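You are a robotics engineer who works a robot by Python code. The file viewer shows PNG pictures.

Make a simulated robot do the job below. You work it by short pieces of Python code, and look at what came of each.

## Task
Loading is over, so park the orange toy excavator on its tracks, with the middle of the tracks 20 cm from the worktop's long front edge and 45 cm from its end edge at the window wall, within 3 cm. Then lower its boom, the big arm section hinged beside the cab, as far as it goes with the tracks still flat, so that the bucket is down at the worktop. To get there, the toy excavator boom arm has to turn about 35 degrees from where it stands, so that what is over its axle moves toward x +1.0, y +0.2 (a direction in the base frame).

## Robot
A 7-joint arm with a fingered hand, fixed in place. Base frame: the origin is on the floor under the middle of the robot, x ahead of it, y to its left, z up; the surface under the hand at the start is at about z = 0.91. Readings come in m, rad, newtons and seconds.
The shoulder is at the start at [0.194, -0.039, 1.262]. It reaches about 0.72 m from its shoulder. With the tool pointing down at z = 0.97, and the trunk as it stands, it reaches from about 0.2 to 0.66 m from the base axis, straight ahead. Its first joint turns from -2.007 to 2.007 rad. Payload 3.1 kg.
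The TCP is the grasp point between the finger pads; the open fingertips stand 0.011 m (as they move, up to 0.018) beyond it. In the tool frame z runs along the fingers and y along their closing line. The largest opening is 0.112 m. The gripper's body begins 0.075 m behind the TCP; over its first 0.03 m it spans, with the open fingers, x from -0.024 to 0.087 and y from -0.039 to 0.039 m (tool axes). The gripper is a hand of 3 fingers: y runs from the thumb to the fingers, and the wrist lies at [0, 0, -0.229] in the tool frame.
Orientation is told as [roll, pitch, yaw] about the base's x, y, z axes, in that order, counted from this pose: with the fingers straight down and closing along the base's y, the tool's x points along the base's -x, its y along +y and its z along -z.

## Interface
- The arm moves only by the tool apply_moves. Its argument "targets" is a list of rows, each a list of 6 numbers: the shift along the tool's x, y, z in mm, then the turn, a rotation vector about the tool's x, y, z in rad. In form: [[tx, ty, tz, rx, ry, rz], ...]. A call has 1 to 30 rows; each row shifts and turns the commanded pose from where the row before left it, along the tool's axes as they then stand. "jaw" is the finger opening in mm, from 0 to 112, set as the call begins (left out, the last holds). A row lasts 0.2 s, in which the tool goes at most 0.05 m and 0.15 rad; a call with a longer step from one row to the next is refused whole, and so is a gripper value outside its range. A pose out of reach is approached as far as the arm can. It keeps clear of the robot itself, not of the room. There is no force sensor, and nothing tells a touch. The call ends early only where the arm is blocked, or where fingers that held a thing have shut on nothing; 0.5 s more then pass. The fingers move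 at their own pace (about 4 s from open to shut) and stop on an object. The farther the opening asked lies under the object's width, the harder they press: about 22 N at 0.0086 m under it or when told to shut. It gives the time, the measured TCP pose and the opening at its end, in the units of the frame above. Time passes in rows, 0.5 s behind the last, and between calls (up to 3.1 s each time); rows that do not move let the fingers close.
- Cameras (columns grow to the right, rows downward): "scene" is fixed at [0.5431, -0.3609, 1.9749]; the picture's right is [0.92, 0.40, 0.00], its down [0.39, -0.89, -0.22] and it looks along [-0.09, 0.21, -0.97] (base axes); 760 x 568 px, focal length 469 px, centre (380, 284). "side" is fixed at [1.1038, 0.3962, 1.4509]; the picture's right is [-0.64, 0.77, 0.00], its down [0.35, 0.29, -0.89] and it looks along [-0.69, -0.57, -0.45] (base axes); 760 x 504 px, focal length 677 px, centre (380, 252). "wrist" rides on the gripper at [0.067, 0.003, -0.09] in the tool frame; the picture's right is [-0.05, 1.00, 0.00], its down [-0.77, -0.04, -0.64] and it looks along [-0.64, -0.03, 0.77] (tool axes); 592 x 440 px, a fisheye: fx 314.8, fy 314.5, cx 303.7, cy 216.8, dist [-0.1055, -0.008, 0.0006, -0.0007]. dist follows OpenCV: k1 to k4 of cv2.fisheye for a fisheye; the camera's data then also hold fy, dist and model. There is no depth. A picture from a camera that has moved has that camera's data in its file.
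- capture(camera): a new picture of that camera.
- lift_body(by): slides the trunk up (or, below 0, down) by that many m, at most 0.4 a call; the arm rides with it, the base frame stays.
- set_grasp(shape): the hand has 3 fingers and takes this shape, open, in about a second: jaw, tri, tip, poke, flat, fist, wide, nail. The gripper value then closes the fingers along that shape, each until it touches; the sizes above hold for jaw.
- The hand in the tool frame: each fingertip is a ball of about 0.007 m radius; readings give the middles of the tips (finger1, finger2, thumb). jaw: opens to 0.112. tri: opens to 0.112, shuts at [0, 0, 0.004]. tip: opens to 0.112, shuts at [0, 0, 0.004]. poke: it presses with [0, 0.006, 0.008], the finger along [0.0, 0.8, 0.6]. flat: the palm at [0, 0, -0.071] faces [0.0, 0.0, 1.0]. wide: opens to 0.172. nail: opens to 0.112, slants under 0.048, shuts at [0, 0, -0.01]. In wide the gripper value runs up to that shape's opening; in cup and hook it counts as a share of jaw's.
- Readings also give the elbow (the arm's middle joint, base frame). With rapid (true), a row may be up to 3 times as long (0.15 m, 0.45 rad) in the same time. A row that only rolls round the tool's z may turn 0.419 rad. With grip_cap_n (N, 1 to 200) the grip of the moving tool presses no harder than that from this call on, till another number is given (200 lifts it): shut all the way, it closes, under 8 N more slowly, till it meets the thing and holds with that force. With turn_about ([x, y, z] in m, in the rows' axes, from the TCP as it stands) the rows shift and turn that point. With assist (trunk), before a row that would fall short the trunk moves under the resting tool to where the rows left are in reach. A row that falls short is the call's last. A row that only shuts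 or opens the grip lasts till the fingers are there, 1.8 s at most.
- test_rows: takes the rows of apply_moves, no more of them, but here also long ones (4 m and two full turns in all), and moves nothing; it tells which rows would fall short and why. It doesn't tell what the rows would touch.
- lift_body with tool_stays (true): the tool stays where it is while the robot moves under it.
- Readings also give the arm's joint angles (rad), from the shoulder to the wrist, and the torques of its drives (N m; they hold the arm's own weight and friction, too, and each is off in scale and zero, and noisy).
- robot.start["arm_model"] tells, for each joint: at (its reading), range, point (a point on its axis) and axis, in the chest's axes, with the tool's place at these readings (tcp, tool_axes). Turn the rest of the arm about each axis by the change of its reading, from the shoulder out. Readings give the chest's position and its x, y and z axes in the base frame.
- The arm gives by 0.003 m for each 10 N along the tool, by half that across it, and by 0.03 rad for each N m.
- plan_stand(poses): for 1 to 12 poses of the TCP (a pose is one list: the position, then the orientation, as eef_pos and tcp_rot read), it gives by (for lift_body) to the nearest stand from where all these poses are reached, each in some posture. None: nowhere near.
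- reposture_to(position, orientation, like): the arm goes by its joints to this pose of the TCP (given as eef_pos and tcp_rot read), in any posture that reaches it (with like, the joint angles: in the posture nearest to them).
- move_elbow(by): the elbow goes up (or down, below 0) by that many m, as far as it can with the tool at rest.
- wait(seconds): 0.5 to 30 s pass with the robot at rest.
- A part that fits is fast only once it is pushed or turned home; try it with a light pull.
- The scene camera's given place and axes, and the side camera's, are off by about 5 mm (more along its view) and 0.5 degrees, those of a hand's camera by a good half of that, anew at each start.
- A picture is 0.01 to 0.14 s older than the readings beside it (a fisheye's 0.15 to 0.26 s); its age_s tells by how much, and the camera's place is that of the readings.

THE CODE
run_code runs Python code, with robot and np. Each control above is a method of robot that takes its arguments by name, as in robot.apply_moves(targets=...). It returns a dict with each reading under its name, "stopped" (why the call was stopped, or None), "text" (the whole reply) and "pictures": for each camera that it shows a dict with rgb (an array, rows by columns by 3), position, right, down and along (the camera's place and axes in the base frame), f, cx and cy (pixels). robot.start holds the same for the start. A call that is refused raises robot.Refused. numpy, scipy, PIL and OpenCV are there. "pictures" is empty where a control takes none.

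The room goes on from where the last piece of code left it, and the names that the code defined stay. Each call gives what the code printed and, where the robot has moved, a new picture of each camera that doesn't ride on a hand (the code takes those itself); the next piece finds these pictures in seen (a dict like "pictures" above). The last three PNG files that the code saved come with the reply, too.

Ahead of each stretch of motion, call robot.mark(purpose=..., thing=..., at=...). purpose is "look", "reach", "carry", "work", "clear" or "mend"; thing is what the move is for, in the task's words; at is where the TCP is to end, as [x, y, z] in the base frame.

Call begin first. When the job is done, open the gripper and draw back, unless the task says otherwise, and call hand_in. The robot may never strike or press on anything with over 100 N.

Request:
begin()

```text
The code runs in /workdir/runs/start0.
t: 0.0
eef_pos: [0.3703, 0.2031, 1.2356]
tcp_rot: [0.0, -0.002, -0.003]
opening: 0.1119
shape: jaw
fingertips: [[0.0099, 0.0624, 0.0046], [-0.0099, 0.0624, 0.0056], [-0.0003, -0.0631, 0.0034]]
joint angles: [0.286, -1.229, 0.168, 1.742, -0.002, 1.23, -0.627]
joint torques: [0.14, -0.45, -5.86, -3.01, 0.04, -0.13, 0.0]
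elbow: [0.2377, 0.0186, 1.5077]
trunk travel left (down, up): [-0.859, 0.131]
chest position: [0.0008, 0.0025, 1.2819]
chest axes: [[1.0, -0.0002, -0.0011], [0.0002, 1.0, -0.0014], [0.0011, 0.0014, 1.0]]
at 0 s; pictures: scene, side
```

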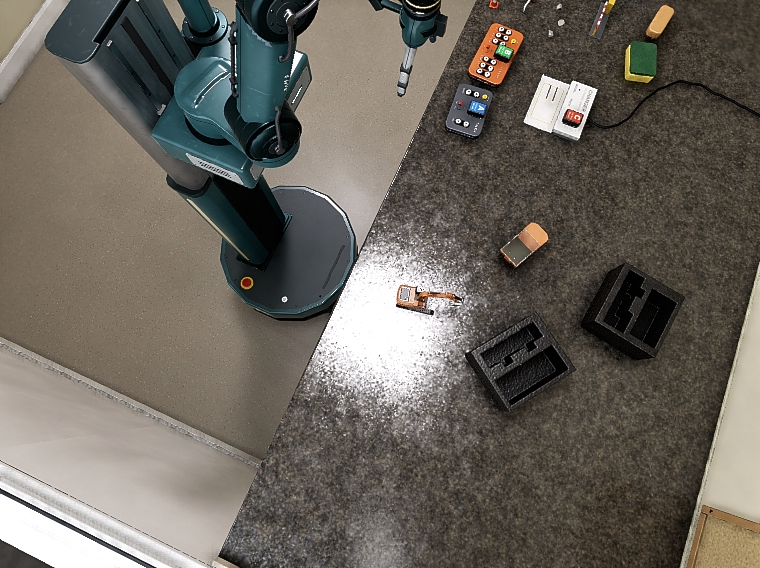

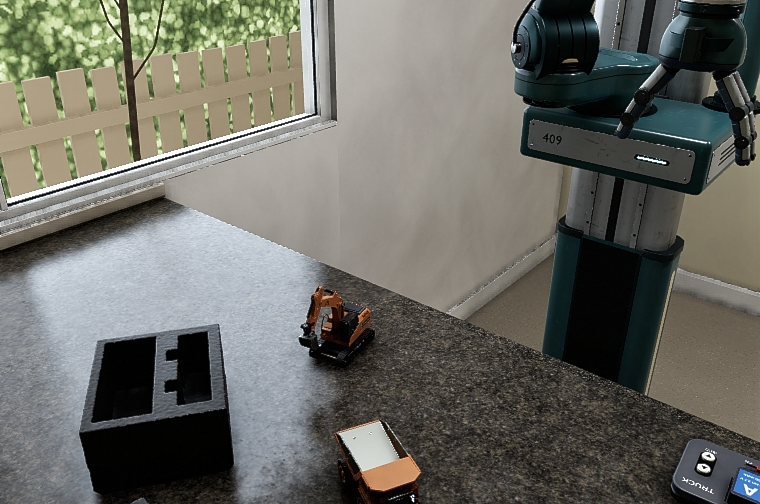

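```python
import cv2, json
from PIL import Image
S=robot.start
print(S.keys())
print({k:v for k,v in S.items() if k not in('pictures','text')})
for k,p in S['pictures'].items():
    print(k,{a:b for a,b in p.items() if a!='rgb'})
def crop(p,x0,y0,x1,y1,s,name):
    im=p['rgb'][y0:y1,x0:x1]
    im=cv2.resize(im,None,fx=s,fy=s,interpolation=cv2.INTER_CUBIC)
    Image.fromarray(im).save(name)
crop(S['pictures']['scene'],380,265,480,335,10,'a.png')
crop(S['pictures']['side'],280,270,400,380,8,'b.png')
w=robot.capture(camera='wrist')
print({a:b for a,b in w['pictures']['wrist'].items() if a!='rgb'})
Image.fromarray(w['pictures']['wrist']['rgb']).save('c.png')
```

```text
dict_keys(['stopped', 'text', 't', 'eef_pos', 'tcp_rot', 'opening', 'shape', 'fingertips', 'joint angles', 'joint torques', 'elbow', 'trunk travel left (down, up)', 'chest position', 'chest axes', 'pictures', 'arm_model'])
{'stopped': None, 't': 0.0, 'eef_pos': [0.3703, 0.2031, 1.2356], 'tcp_rot': [0.0, -0.002, -0.003], 'opening': 0.1119, 'shape': 'jaw', 'fingertips': [[0.0099, 0.0624, 0.0046], [-0.0099, 0.0624, 0.0056], [-0.0003, -0.0631, 0.0034]], 'joint angles': [0.286, -1.229, 0.168, 1.742, -0.002, 1.23, -0.627], 'joint torques': [0.14, -0.45, -5.86, -3.01, 0.04, -0.13, 0.0], 'elbow': [0.2377, 0.0186, 1.5077], 'trunk travel left (down, up)': [-0.859, 0.131], 'chest position': [0.0008, 0.0025, 1.2819], 'chest axes': [[1.0, -0.0002, -0.0011], [0.0002, 1.0, -0.0014], [0.0011, 0.0014, 1.0]], 'arm_model': {'at': [0.28623, -1.22924, 0.16703, 1.74201, -0.00087, 1.23098, -0.62588], 'range': [[-1.95477, 1.95477], [-2.35619, 2.35619], [-0.31416, 2.70526], [0.03491, 2.56563], [-2.86234, 2.86234], [-2.00713, 2.00713], [-3.00197, 3.00197]], 'point': [[0.0587, -0.0017, -0.0998], [0.1929, -0.0413, -0.0197], [0.1929, -0.0413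, 0.0003], [0.235, 0.0167, 0.2271], [0.2818, 0.0812, 0.2346], [0.3674, 0.1992, 0.1836], [0.3676, 0.1993, 0.1136]], 'axis': [[0.0011, 0.0014, -1.0], [0.0011, 0.0014, -1.0], [-0.8094, 0.5873, -0.0001], [-0.8094, 0.5873, -0.0001], [0.5544, 0.764, -0.3301], [-0.8095, 0.5871, -0.001], [0.0027, 0.0021, -1.0]], 'slides': [False, False, False, False, False, False, False], 'tcp': [0.368, 0.1997, -0.0451], 'tool_axes': [[-1.0, 0.0016, -0.0027], [0.0016, 1.0, 0.0021], [0.0027, 0.0021, -1.0]]}}
scene {'position': array([ 0.5431, -0.3609,  1.9749]), 'right': array([0.9171, 0.3987, 0.    ]), 'down': array([ 0.3886, -0.8938, -0.224 ]), 'along': array([-0.0893,  0.2054, -0.9746]), 'f': 469.3, 'cx': 380.0, 'cy': 284.0, 'age_s': 0.087}
wrist {'position': array([0.3016, 0.2056, 1.3248]), 'right': array([ 0.0493,  0.9988, -0.0012]), 'down': array([ 0.77  , -0.0373,  0.637 ]), 'along': array([ 0.6362, -0.0324, -0.7709]), 'f': 314.8, 'cx': 303.7, 'cy': 216.8, 'fy': 314.5, 'dist': array([-0.1055, -0.008 ,  0.0006, -0.0007]), 'model': 'fisheye', 'age_s': 0.212}
side {'position': array([1.1038, 0.3962, 1.4509]), 'right': array([-0.637 ,  0.7709,  0.    ]), 'down': array([ 0.3486,  0.2881, -0.8919]), 'along': array([-0.6876, -0.5681, -0.4523]), 'f': 677.2, 'cx': 380.0, 'cy': 252.0, 'age_s': 0.08}
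{'position': array([0.3016, 0.2056, 1.3248]), 'right': array([ 0.0493,  0.9988, -0.0012]), 'down': array([ 0.77  , -0.0373,  0.637 ]), 'along': array([ 0.6362, -0.0324, -0.7709]), 'f': 314.8, 'cx': 303.7, 'cy': 216.8, 'fy': 314.5, 'dist': array([-0.1055, -0.008 ,  0.0006, -0.0007]), 'model': 'fisheye', 'age_s': 0.212}
at 0 s; pictures: a.png, b.png, c.png
```

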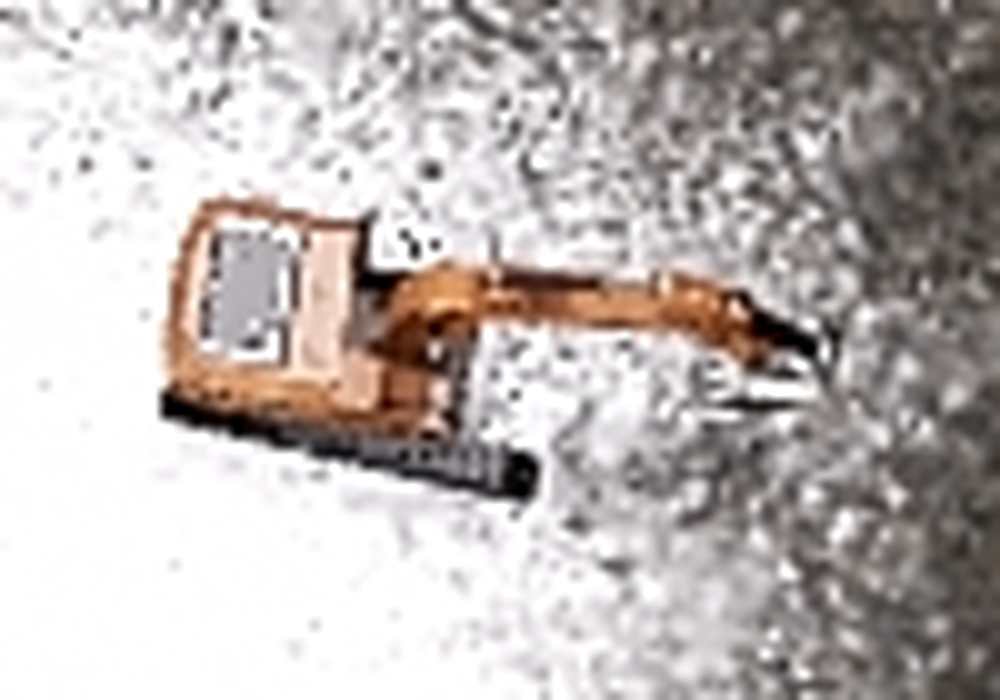

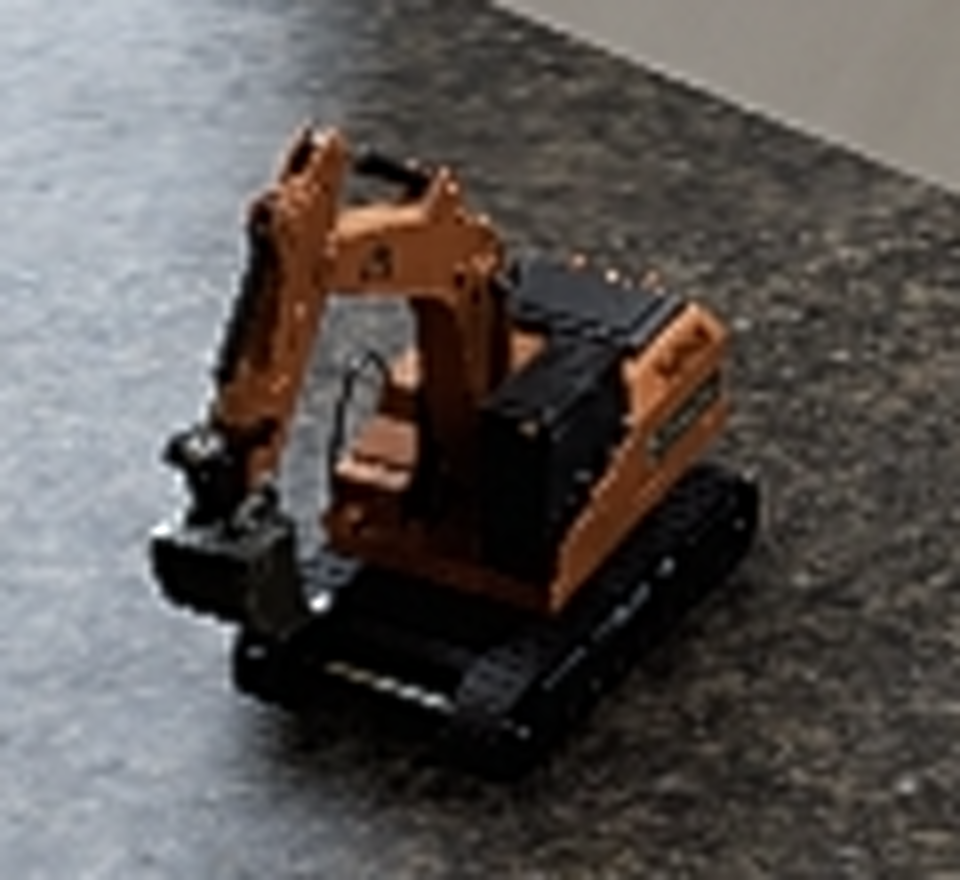

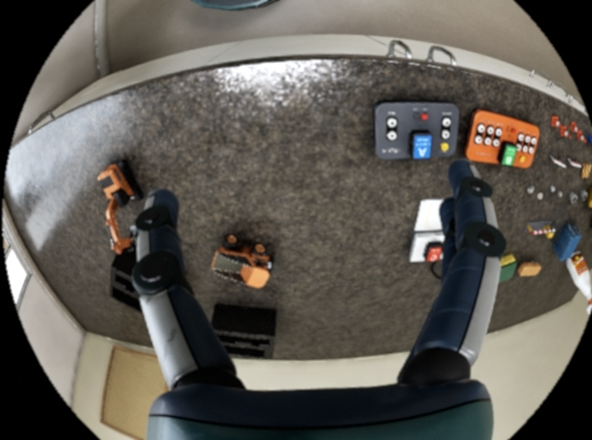

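```python
sc=S['pictures']['scene']; sd=S['pictures']['side']; wr=w['pictures']['wrist']
def ray(p,u,v):
    if p.get('model')=='fisheye':
        K=np.array([[p['f'],0,p['cx']],[0,p['fy'],p['cy']],[0,0,1]])
        xd=(u-p['cx'])/p['f']; yd=(v-p['cy'])/p['fy']; rd=np.hypot(xd,yd)
        k=p['dist']; th=rd
        for _ in range(30):
            f=th*(1+k[0]*th**2+k[1]*th**4+k[2]*th**6+k[3]*th**8)-rd
            df=1+3*k[0]*th**2+5*k[1]*th**4+7*k[2]*th**6+9*k[3]*th**8
            th-=f/df
        s=np.sin(th)/max(rd,1e-9)
        d=p['right']*xd*s+p['down']*yd*s+p['along']*np.cos(th)
    else:
        d=p['right']*(u-p['cx'])/p['f']+p['down']*(v-p['cy'])/p['f']+p['along']
    return np.array(p['position']),d/np.linalg.norm(d)
def onz(p,u,v,z=0.91):
    o,d=ray(p,u,v); return o+d*(z-o[2])/d[2]
def proj(p,X):
    d=np.array(X)-p['position']; x,y,z=d@p['right'],d@p['down'],d@p['along']
    if p.get('model')=='fisheye':
        r=np.hypot(x,y); th=np.arctan2(r,z); k=p['dist']
        rd=th*(1+k[0]*th**2+k[1]*th**4+k[2]*th**6+k[3]*th**8)
        return np.array([p['cx']+p['f']*rd*x/r,p['cy']+p['fy']*rd*y/r])
    return np.array([p['cx']+p['f']*x/z,p['cy']+p['f']*y/z])
def tri(*obs):
    A=np.zeros((3,3));b=np.zeros(3)
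    for p,u,v in obs:
        o,d=ray(p,u,v);M=np.eye(3)-np.outer(d,d);A+=M;b+=M@o
    X=np.linalg.solve(A,b)
    return X,[np.round(proj(p,X)-[u,v],1) for p,u,v in obs]
np.set_printoptions(precision=4,suppress=True)
for uv in [(476,0),(412,140),(358,256),(262,460),(218,556),(240,567),(759,250),(686,567)]: print('sc',uv,onz(sc,*uv))
for uv in [(165,197),(447,314),(759,441),(0,251),(80,224)]: print('sd',uv,onz(sd,*uv))
crop(sc,180,430,330,568,6,'a.png')
crop(sd,0,150,260,290,4,'b.png')
crop(sc,430,0,690,150,4,'c.png')
```

```text
sc (476, 0) [0.3694 0.6898 0.91  ]
sc (412, 140) [0.3715 0.2349 0.91  ]
sc (358, 256) [ 0.3709 -0.095   0.91  ]
sc (262, 460) [ 0.3679 -0.5923  0.91  ]
sc (218, 556) [ 0.3689 -0.795   0.91  ]
sc (240, 567) [ 0.4197 -0.7952  0.91  ]
sc (759, 250) [1.2356 0.2971 0.91  ]
sc (686, 567) [ 1.2561 -0.4315  0.91  ]
sd (165, 197) [ 0.3724 -0.7946  0.91  ]
sd (447, 314) [ 0.3757 -0.0753  0.91  ]
sd (759, 441) [0.3735 0.3528 0.91  ]
sd (0, 251) [ 0.7072 -0.8045  0.91  ]
sd (80, 224) [ 0.5572 -0.8037  0.91  ]
at 0 s; pictures: a.png, b.png, c.png
```

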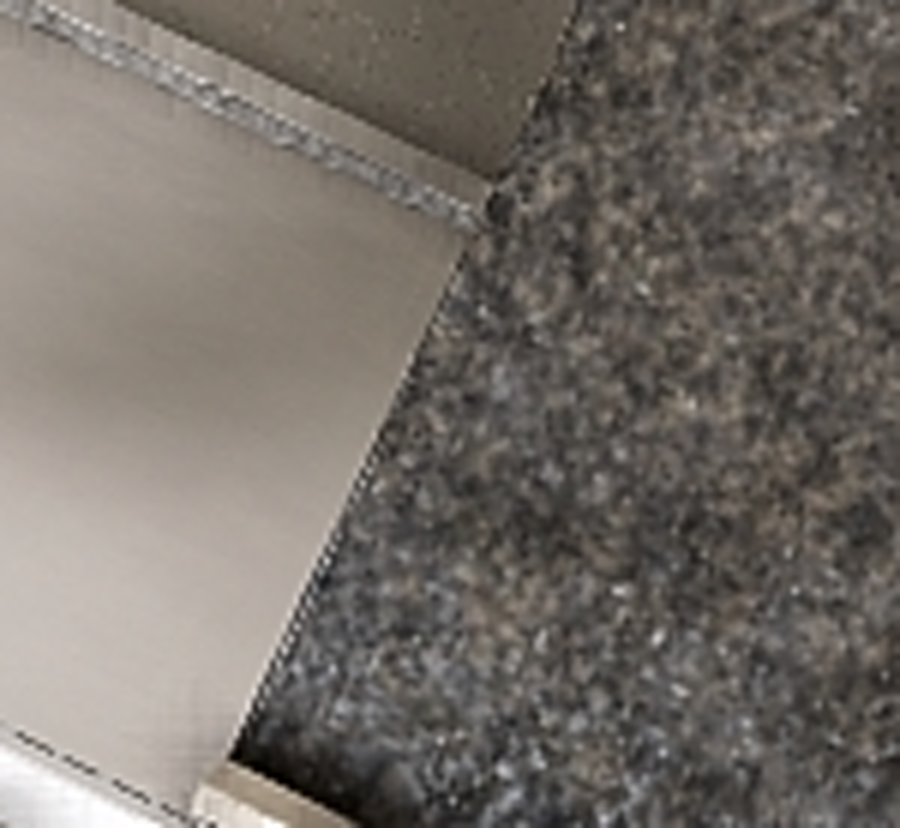

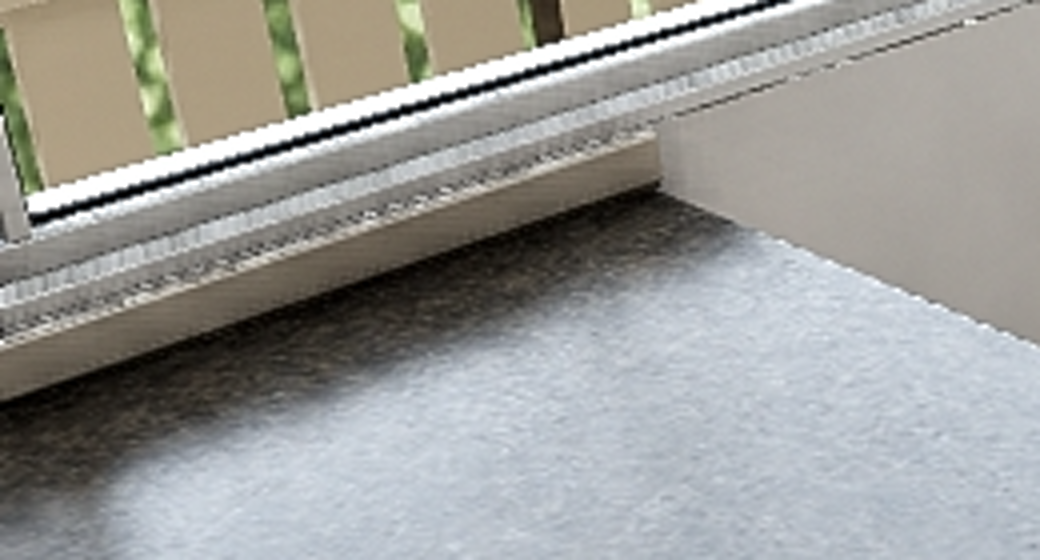

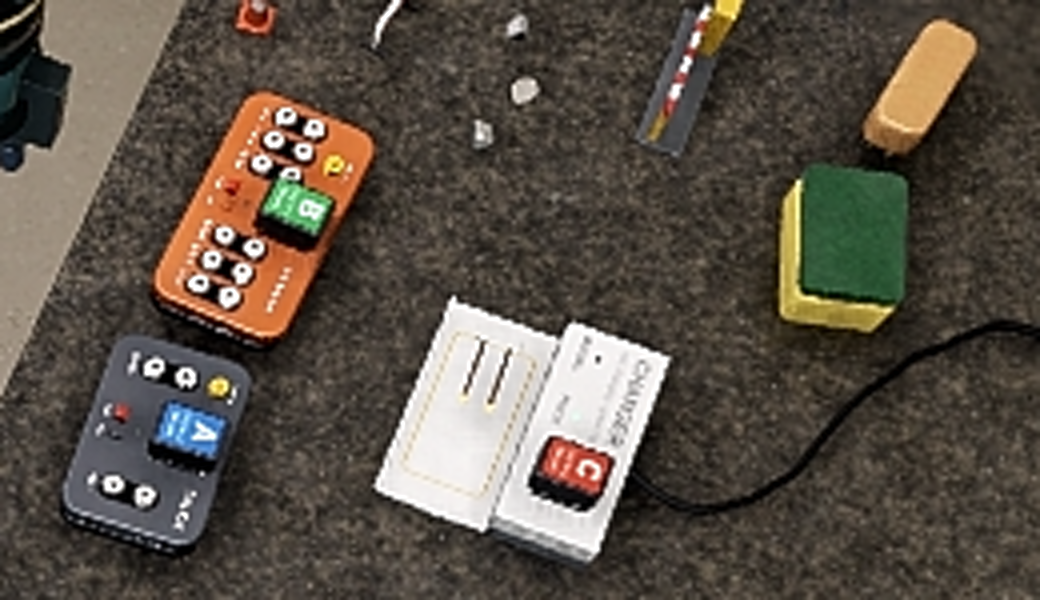

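```python
def avg(cam,n=6):
    ps=[robot.capture(camera=cam)['pictures'][cam] for _ in range(n)]
    p=dict(ps[-1]); p['rgb']=np.mean([q['rgb'].astype(float) for q in ps],0).round().astype(np.uint8); return p
def crop(p,x0,y0,x1,y1,s,name,g=1.0,pts=None):
    im=p['rgb'][y0:y1,x0:x1].astype(np.float32)/255
    im=cv2.resize(im,None,fx=s,fy=s,interpolation=cv2.INTER_CUBIC).clip(0,1)**g
    im=(im*255).astype(np.uint8).copy()
    if pts is not None:
        for X in pts:
            u,v=proj(p,X); cv2.circle(im,(int((u-x0+.5)*s),int((v-y0+.5)*s)),3,(0,255,0),-1)
    Image.fromarray(im).save(name)
wr0=avg('wrist',4); sd0=avg('side',4); sc0=avg('scene',4)
crop(wr0,365,85,555,185,6,'a.png')
crop(wr0,80,145,170,270,8,'b.png',0.7)
crop(sd0,290,278,390,378,10,'c.png',0.5)
for uv in [(467,355),(505,411),(576,370),(534,313)]: print(onz(sc,*uv,z=0.91),onz(sc,*uv,z=0.98))
print(onz(sc,396.5,305.5,0.915),onz(sc,433.5,313,0.915))
```

```text
[ 0.6904 -0.2088  0.91  ] [ 0.6807 -0.2188  0.98  ]
[ 0.8107 -0.2892  0.91  ] [ 0.7931 -0.2939  0.98  ]
[ 0.9257 -0.1427  0.91  ] [ 0.9006 -0.157   0.98  ]
[ 0.797  -0.0582  0.91  ] [ 0.7803 -0.0781  0.98  ]
[ 0.5009 -0.1688  0.915 ] [ 0.5852 -0.1511  0.915 ]
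at 0 s; pictures: a.png, b.png, c.png
```

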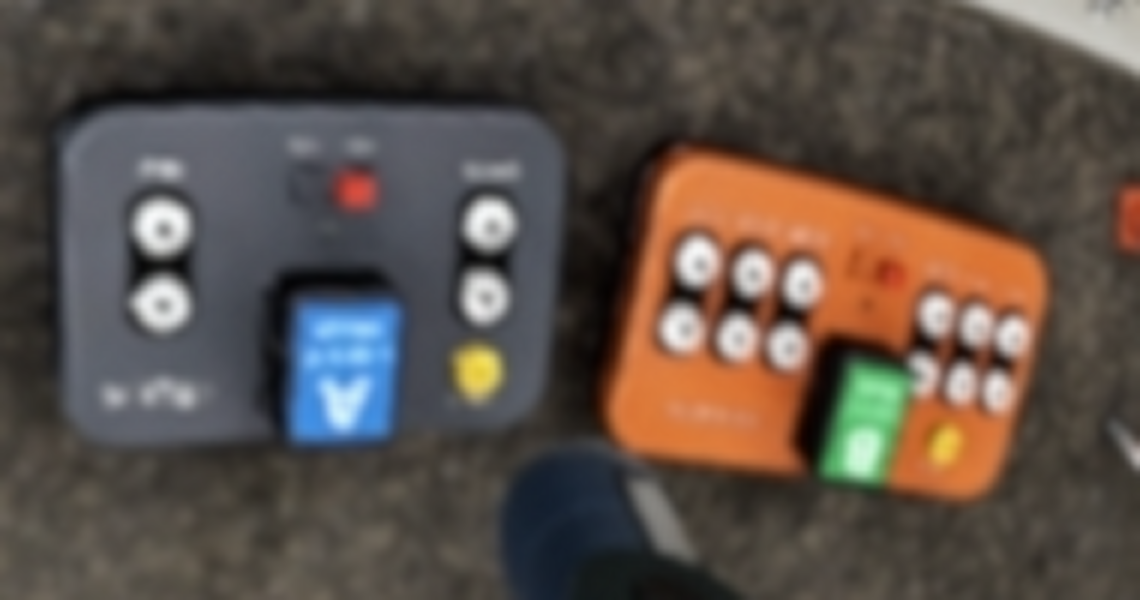

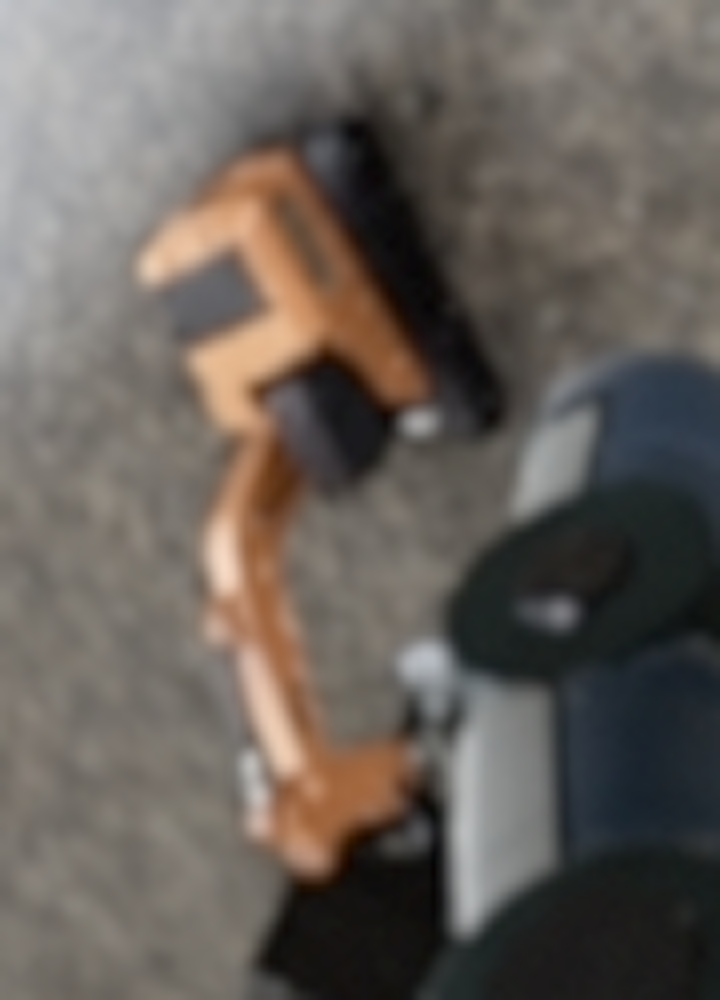

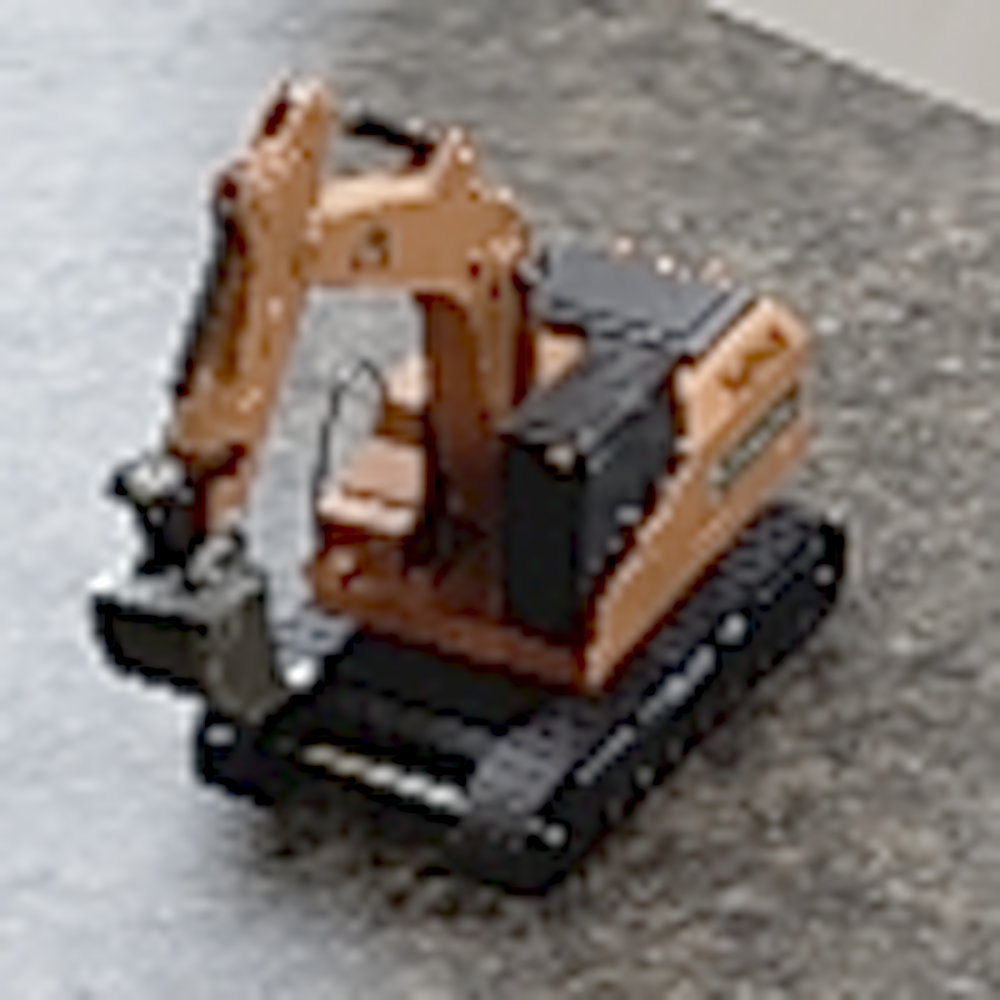

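```python
A=lambda X,Y:(sc,380+X/10,265+Y/10)
B=lambda X,Y:(sd,290+X/10,278+Y/10)
C=lambda X,Y:(wr0,80+X/8,145+Y/8)
for n,o in dict(sticktop=[A(675,282),B(300,85)],bracket=[A(493,275),B(450,135)],hoodRL=[A(217,228),B(760,295)],hoodFL=[A(298,238),B(690,350)],hoodRR=[A(200,345),B(560,245)],
   link=[A(815,345),B(145,475)], trackFR=[A(535,485),B(205,725)]).items():
    print(n,tri(*o))
print('w bracket',tri(A(493,275),B(450,135),C(215,625)))
print('w hoodRL',tri(A(217,228),B(760,295),C(238,250)))
for n,b in dict(LF_bottom=B(545,890),LR_bottom=B(838,605),RF=B(205,785)).items(): print(n,onz(*b))
for z in (0.91,0.92,0.93):
    print(z,[onz(*b,z=z) for b in (B(555,835),B(825,570),A(165,410),A(535,495),C(360,125),C(500,415))])
crop(sd0,660,430,760,504,8,'a.png')
crop(sc0,385,275,475,325,12,'b.png',1.0)
```

```text
sticktop (array([ 0.5908, -0.1248,  1.0341]), [array([-0.2, -0.3]), array([-0.5,  0.1])])
bracket (array([ 0.5565, -0.1323,  1.0088]), [array([-0.1, -0.3]), array([-0.4,  0.1])])
hoodRL (array([ 0.4961, -0.1334,  0.9552]), [array([-0.3, -0.7]), array([-1.2,  0.3])])
hoodFL (array([ 0.5142, -0.1293,  0.9568]), [array([-0.2, -0.4]), array([-0.6,  0.2])])
hoodRR (array([ 0.5044, -0.161 ,  0.957 ]), [array([0., 0.]), array([0.1, 0. ])])
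link (array([ 0.6259, -0.1174,  0.9979]), [array([0.1, 0.2]), array([ 0.5, -0.1])])
trackFR (array([ 0.5851, -0.1535,  0.9225]), [array([-0.1, -0.1]), array([-0.2,  0.1])])
w bracket (array([ 0.558 , -0.1311,  1.0095]), [array([ 0.8, -0.6]), array([-0.6,  0.4]), array([-0.9, -0.8])])
w hoodRL (array([ 0.4994, -0.1308,  0.9562]), [array([ 1.5, -1.3]), array([-1.3,  1.3]), array([-2.1, -1.5])])
LF_bottom [ 0.5707 -0.1051  0.91  ]
LR_bottom [ 0.4951 -0.1181  0.91  ]
RF [ 0.5826 -0.1565  0.91  ]
0.91 [array([ 0.5608, -0.1123,  0.91  ]), array([ 0.4895, -0.1252,  0.91  ]), array([ 0.5011, -0.169 ,  0.91  ]), array([ 0.5867, -0.1534,  0.91  ]), array([ 0.5016, -0.1174,  0.91  ]), array([ 0.582 , -0.1061,  0.91  ])]
0.92 [array([ 0.5709, -0.1029,  0.92  ]), array([ 0.5009, -0.1155,  0.92  ]), array([ 0.5015, -0.1708,  0.92  ]), array([ 0.5863, -0.1553,  0.92  ]), array([ 0.4967, -0.1096,  0.92  ]), array([ 0.5752, -0.0986,  0.92  ])]
0.93 [array([ 0.5809, -0.0935,  0.93  ]), array([ 0.5122, -0.1059,  0.93  ]), array([ 0.5019, -0.1726,  0.93  ]), array([ 0.5859, -0.1573,  0.93  ]), array([ 0.4919, -0.1018,  0.93  ]), array([ 0.5684, -0.0911,  0.93  ])]
at 0 s; pictures: a.png, b.png
```

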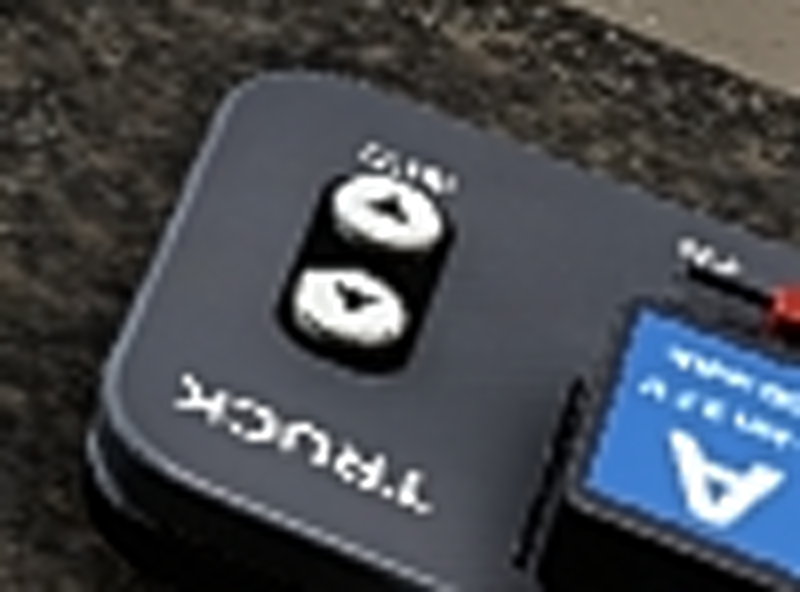

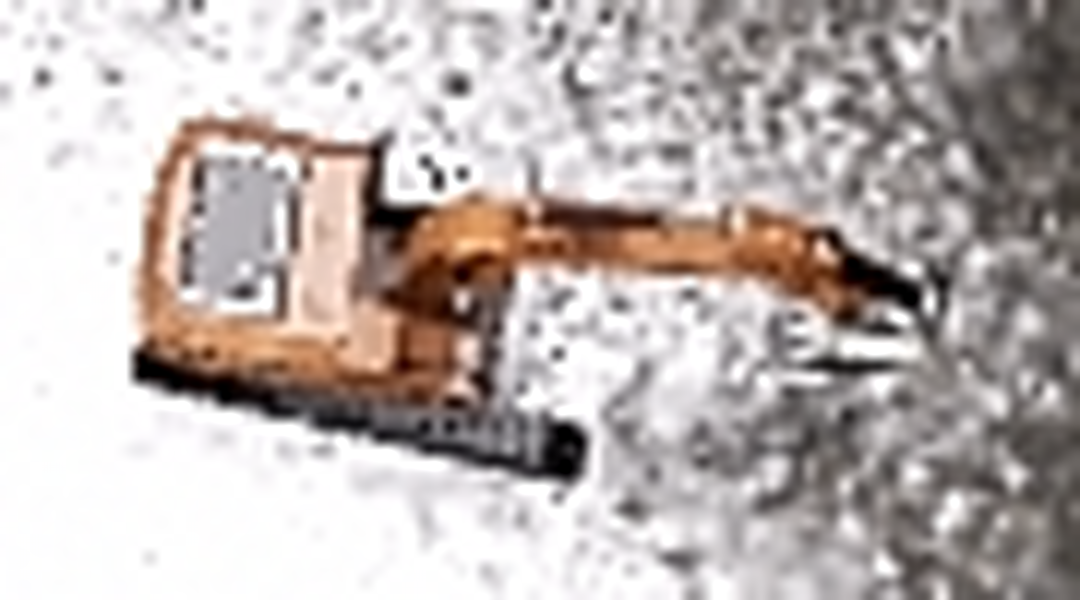

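```python
from scipy.spatial.transform import Rotation as Rot, Slerp
R0=np.diag([-1.,1,-1])
def RR(rpy): return Rot.from_euler('xyz',rpy).as_matrix()@R0
def ori(pitch,yaw,roll=0): return RR(np.radians([roll,pitch,yaw]))
def rows_of(start,poses):
    p,R=start; rows=[]
    for q,Q in poses:
        rows.append([*(1000*R.T@(np.array(q)-p)),*Rot.from_matrix(R.T@Q).as_rotvec()]); p,R=np.array(q),Q
    return [[float(x) for x in r] for r in rows]
def meas(r): return np.array(r['eef_pos']),RR(r['tcp_rot'])
cur=meas(S)
psi=12.0
h=np.array([np.cos(np.radians(psi)),np.sin(np.radians(psi)),0]); l=np.array([-h[1],h[0],0]); up=np.array([0,0,1.])
c0=np.array([0.540,-0.136,0]); c1=np.array([0.572,-0.356,0])
P=lambda c,s,t,z:c+s*h+t*l+z*up
print('skirting foot',onz(sc,199,430,0),onz(sc,262,460,0),onz(sc,0,337,0))
print('upstand top',tri((sc,180+205/6,430+785/6),(sd,660/4,150+135/4)),tri((sc,180+190/6,430+812/6),(sd,650/4,150+128/4)),tri((sc,180+230/6,430+758/6),(sd,662/4,150+190/4)))
Rg=ori(-25,psi)
g=P(c0,-0.022,0,0.945); pre=g-0.07*Rg[:,2]; pl=P(c1,-0.022,0,0.945)
path=[(pre,Rg),(g,Rg),(g+0.03*up,Rg),(pl+0.03*up,Rg),(pl,Rg),(P(c1,-0.02,0,1.0),ori(-45,psi)),(P(c1,0.015,0,1.0),ori(-62,psi)),(P(c1,0.047,0,0.983),ori(-27,psi))]
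print(robot.test_rows(targets=rows_of(cur,path))['text'])
def wcam(p,R):
    Rs=RR(S['tcp_rot']); q=dict(wr0)
    q['position']=p+R@Rs.T@(wr0['position']-np.array(S['eef_pos']))
    for k in('right','down','along'): q[k]=R@Rs.T@wr0[k]
    return q
sl=Slerp([0,1],Rot.from_matrix([cur[1],Rg]))
for f in (0.3,0.4,0.5,0.6,0.7,0.8,1):
    p=cur[0]+(pre-cur[0])*f; R=sl(f).as_matrix(); q=wcam(p,R)
    print(f,p,[proj(q,X).round() for X in (P(c0,-0.04,0,0.95),P(c0,0.005,0,0.94),P(c0,0.015,0,1.0),P(c0,0.085,0,0.98))],'thumb',proj(q,p+R@[0,-0.048,0.006]).round(),proj(q,p+R@[0,-0.042,-0.04]).round())
```

```text
skirting foot [-0.0661 -0.7891  0.    ] [ 0.2182 -0.7901  0.    ] [-1.0133 -0.7922  0.    ]
upstand top (array([ 0.3698, -0.7932,  0.9393]), [array([-0.3, -0.5]), array([-0.6,  0. ])]) (array([ 0.3695, -0.8017,  0.941 ]), [array([-0.2, -0.5]), array([-0.5,  0. ])]) (array([ 0.3697, -0.7965,  0.9075]), [array([0.1, 0.2]), array([0.2, 0. ])])
would fall short: row 7 (row 7: joint 4, 7 at its end (1 is at the shoulder); short by 0.015 m and 0.122 rad; another posture of the arm reaches the last pose; with assist the robot looks for a place from which the rows are in reach)
fingertips at the last pose, as now bent (base frame): [[0.598, -0.288, 0.974], [0.616, -0.284, 0.983], [0.633, -0.408, 0.979]]
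0.3 [0.4061 0.0982 1.1675] [array([114., 141.]), array([131., 162.]), array([118., 197.]), array([147., 222.])] thumb [187. 202.] [166. 294.]
0.4 [0.418  0.0632 1.1447] [array([121., 131.]), array([139., 154.]), array([126., 193.]), array([157., 219.])] thumb [187. 202.] [166. 294.]
0.5 [0.4299 0.0282 1.122 ] [array([131., 121.]), array([150., 146.]), array([137., 191.]), array([170., 217.])] thumb [187. 202.] [166. 294.]
0.6 [ 0.4418 -0.0068  1.0993] [array([145., 112.]), array([166., 140.]), array([153., 192.]), array([186., 218.])] thumb [187. 202.] [166. 294.]
0.7 [ 0.4538 -0.0418  1.0766] [array([166., 105.]), array([187., 136.]), array([175., 196.]), array([208., 221.])] thumb [187. 202.] [166. 294.]
0.8 [ 0.4657 -0.0768  1.0539] [array([196., 101.]), array([216., 135.]), array([207., 206.]), array([236., 228.])] thumb [187. 202.] [166. 294.]
1 [ 0.4895 -0.1467  1.0084] [array([305., 113.]), array([307., 151.]), array([310., 247.]), array([312., 254.])] thumb [187. 202.] [166. 294.]
at 0 s; pictures: scene, side
```

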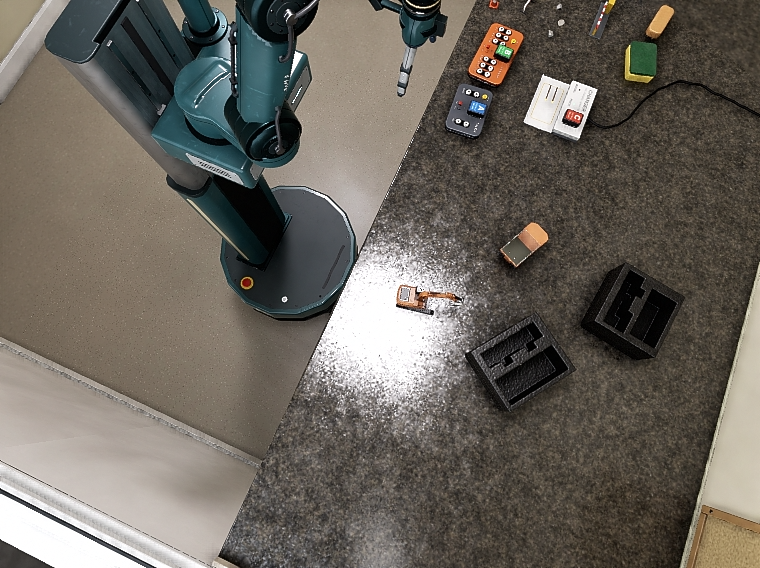

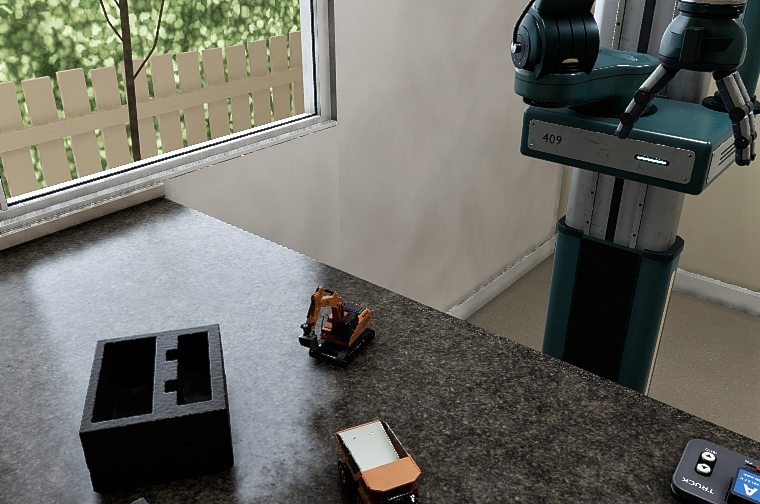

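```python
c1=np.array([0.571,-0.352,0]); pl=P(c1,-0.022,0,0.945)
for a,b in [(-55,-20),(-50,-22),(-45,-25),(-45,-20),(-40,-28)]:
    path=[(pre,Rg),(g,Rg),(g+0.03*up,Rg),(pl+0.03*up,Rg),(pl,Rg),(P(c1,-0.01,0,0.985),ori(-38,psi)),(P(c1,0.014,0,0.996),ori(a,psi)),(P(c1,0.03,0,0.992),ori((a+b)/2,psi)),(P(c1,0.045,0,0.981),ori(b,psi))]
    print(a,b,robot.test_rows(targets=rows_of(cur,path))['text'].split('\n')[0])
print(robot.plan_stand(poses=[[*map(float,p),*map(float,Rot.from_matrix(R@R0).as_euler('xyz'))] for p,R in [(g,Rg),(pl,Rg),(P(c1,0.014,0,0.996),ori(-55,psi)),(P(c1,0.045,0,0.981),ori(-20,psi))]])['text'])
```

```text
-55 -20 every row is in reach
-50 -22 every row is in reach
-45 -25 every row is in reach
-45 -20 every row is in reach
-40 -28 every row is in reach
by: None
at 0 s; pictures: scene, side
```

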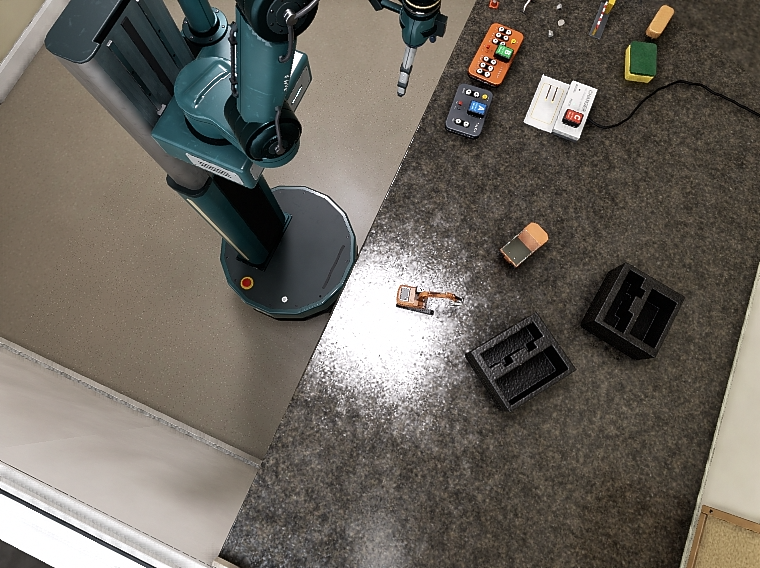

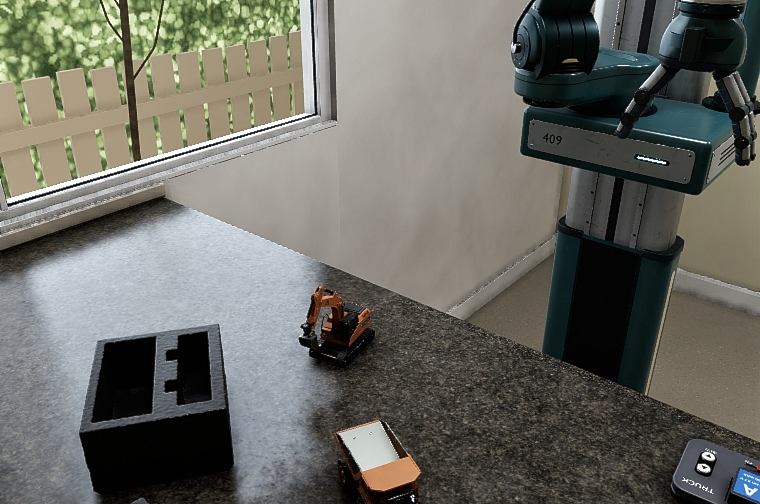

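```python
from scipy.interpolate import PchipInterpolator
def traj(start,wps,step=0.03,astep=0.1,nmin=2):
    ps=np.array([start[0]]+[p for p,R in wps]); Rs=Rot.from_matrix([start[1]]+[R for p,R in wps])
    d=[max(np.linalg.norm(ps[i+1]-ps[i])/step,(Rs[i].inv()*Rs[i+1]).magnitude()/astep,1e-3) for i in range(len(wps))]
    t=np.r_[0,np.cumsum(d)]; n=int(max(nmin,np.ceil(t[-1]*1.3)))
    u=np.arange(1,n+1)/n; u=0.4*u+0.6*(3*u**2-2*u**3); tt=np.clip(u*t[-1],0,t[-1])
    f=PchipInterpolator(t,ps); s=Slerp(t,Rs)
    return [(f(x),s(x).as_matrix()) for x in tt]
last=S
def run(poses,**kw):
    global cur,last
    r=robot.apply_moves(targets=rows_of(cur,poses),**kw); last=r
    m=meas(r); cur=poses[-1]
    print('stopped',r['stopped'],'| pos',m[0],'err mm',1000*(m[0]-cur[0]),'rot deg',np.degrees(r['tcp_rot']),'open',r['opening'])
    print('  q',r['joint angles'],'tau',r['joint torques'])
    if r['stopped']: cur=m; print(r['text'])
    return r
Rg=ori(-20,psi); pre=g-0.06*Rg[:,2]
robot.mark(purpose='reach',thing='orange toy excavator',at=[float(x) for x in g])
w1=cur[0]+(pre-cur[0])*0.84
r=run(traj(cur,[(w1,Slerp([0,1],Rot.from_matrix([cur[1],Rg]))(0.84).as_matrix())],step=0.04),jaw=85)
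wr1=avg('wrist',3)
crop(wr1,0,0,592,440,2,'a.png',0.8)
u,v=proj(wr1,P(c0,0.01,0,0.96)).astype(int)
crop(wr1,u-70,max(v-100,0),u+70,v+110,5,'b.png',0.7,pts=[[0.5908,-0.1248,1.0341],[0.5565,-0.1323,1.0088],[0.4961,-0.1334,0.9552],[0.5142,-0.1293,0.9568],[0.5044,-0.161,0.957]])
```

```text
stopped None | pos [ 0.4794 -0.091   1.0358] err mm [ 1.4893 -1.8298 -3.0565] rot deg [  0.5157 -16.6158   9.7976] open 0.0815
  q [1.126, -1.203, 0.653, 2.056, 0.243, 0.147, -1.901] tau [0.0, -0.75, -8.13, -1.61, -0.06, -0.37, 0.05]
at 3 s; pictures: scene, side, a.png, b.png
```

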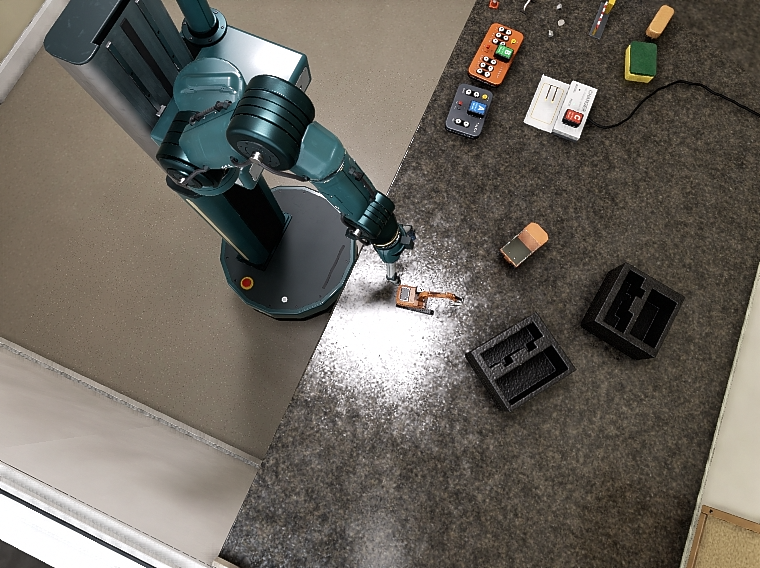

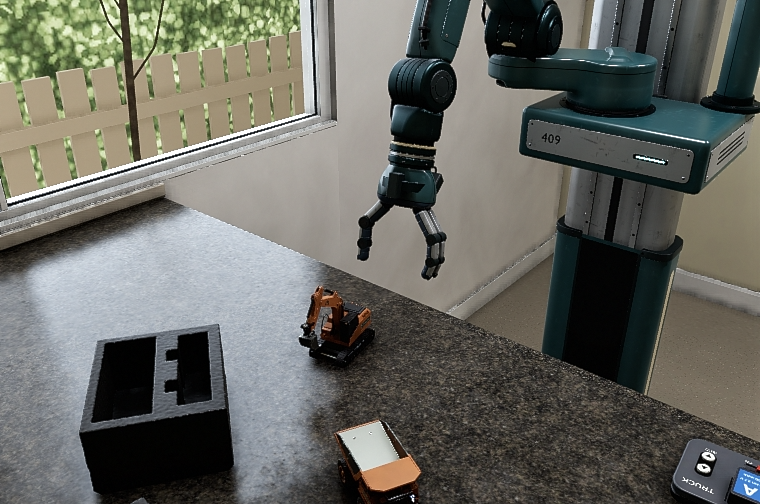

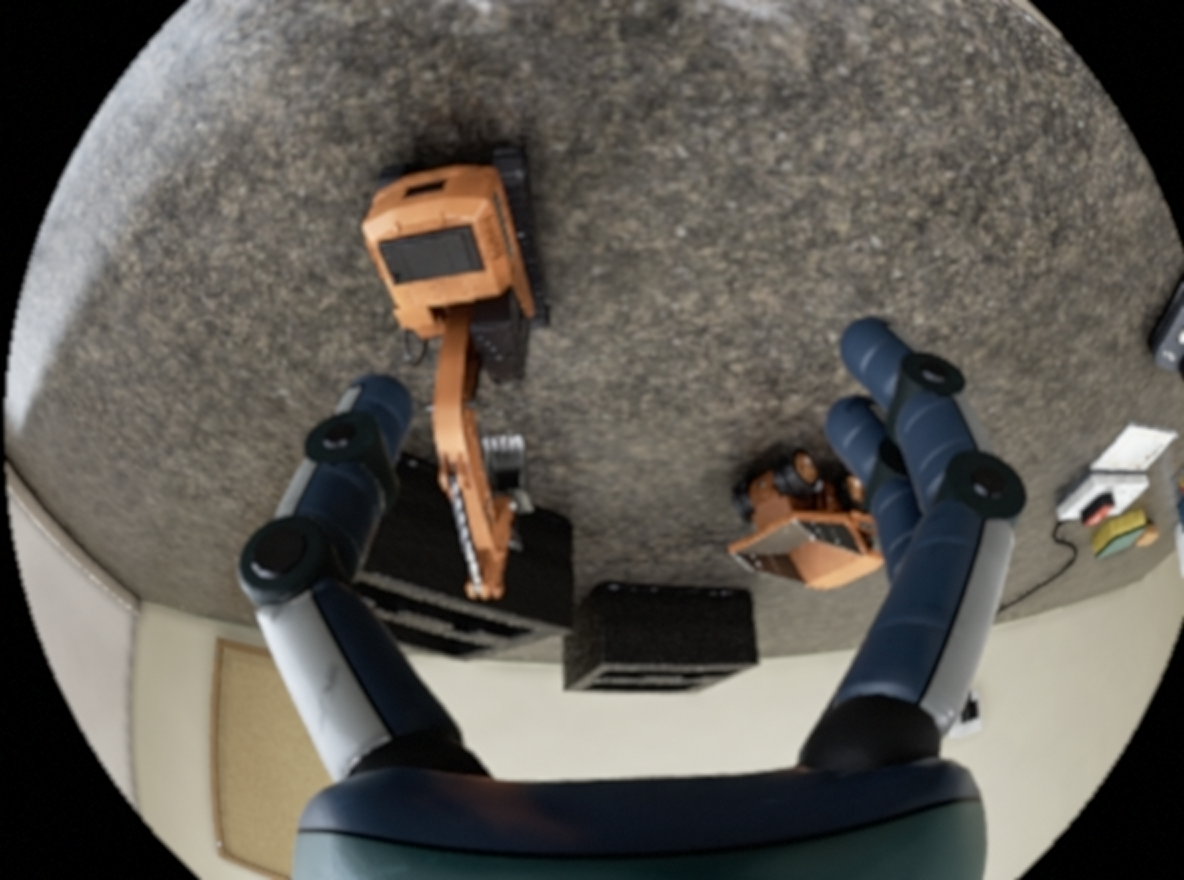

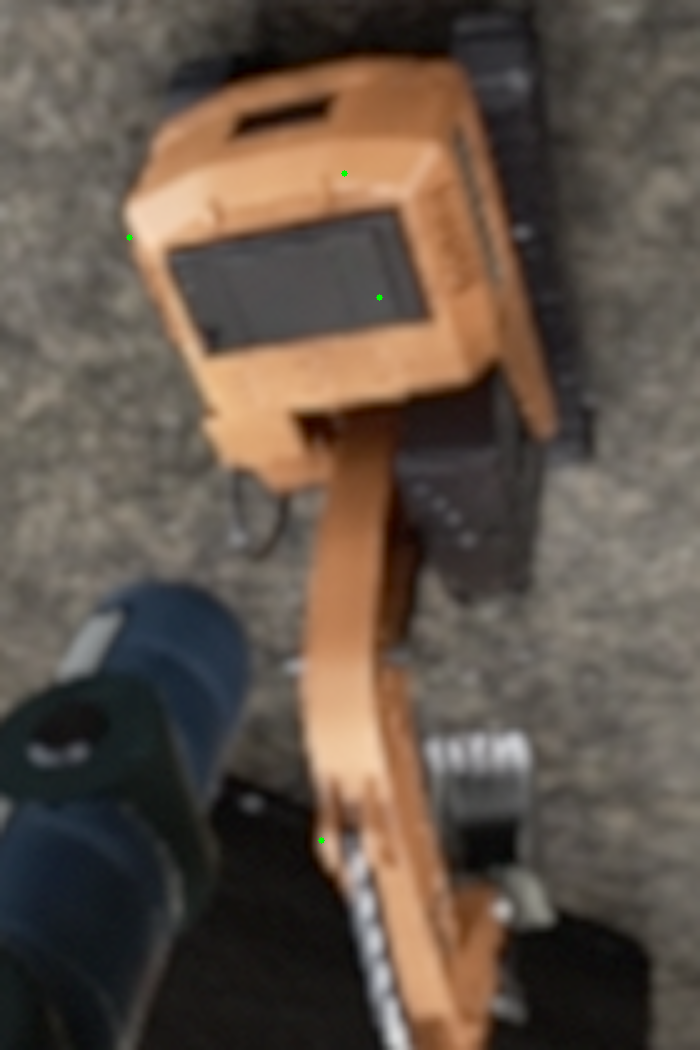

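```python
x1,y1=u-70,max(v-100,0)
D=lambda X,Y:(wr1,x1+X/5-.5,y1+Y/5-.5)
rr=robot.capture(camera='wrist'); print(rr['text'])
c0=np.array([0.540,-0.132,0]); g=P(c0,-0.022,0,0.945); pre=g-0.055*Rg[:,2]
r=run(traj(cur,[(pre,Rg)],step=0.025))
wr2=avg('wrist',3)
print(robot.capture(camera='wrist')['text'])
crop(wr2,0,0,592,440,2,'a.png',0.8)
crop(wr2,235,50,375,320,4,'b.png',0.7)
```

```text
taken
stopped None | pos [ 0.4994 -0.1429  0.9965] err mm [-0.6807 -2.4149 -0.1831] rot deg [  0.     -19.7097  11.9748] open 0.0815
  q [1.447, -1.389, 0.929, 1.714, 0.499, 0.187, -2.314] tau [0.51, -0.69, -9.6, -1.82, 0.06, -0.3, -0.01]
taken
at 5 s; pictures: scene, side, a.png, b.png
```

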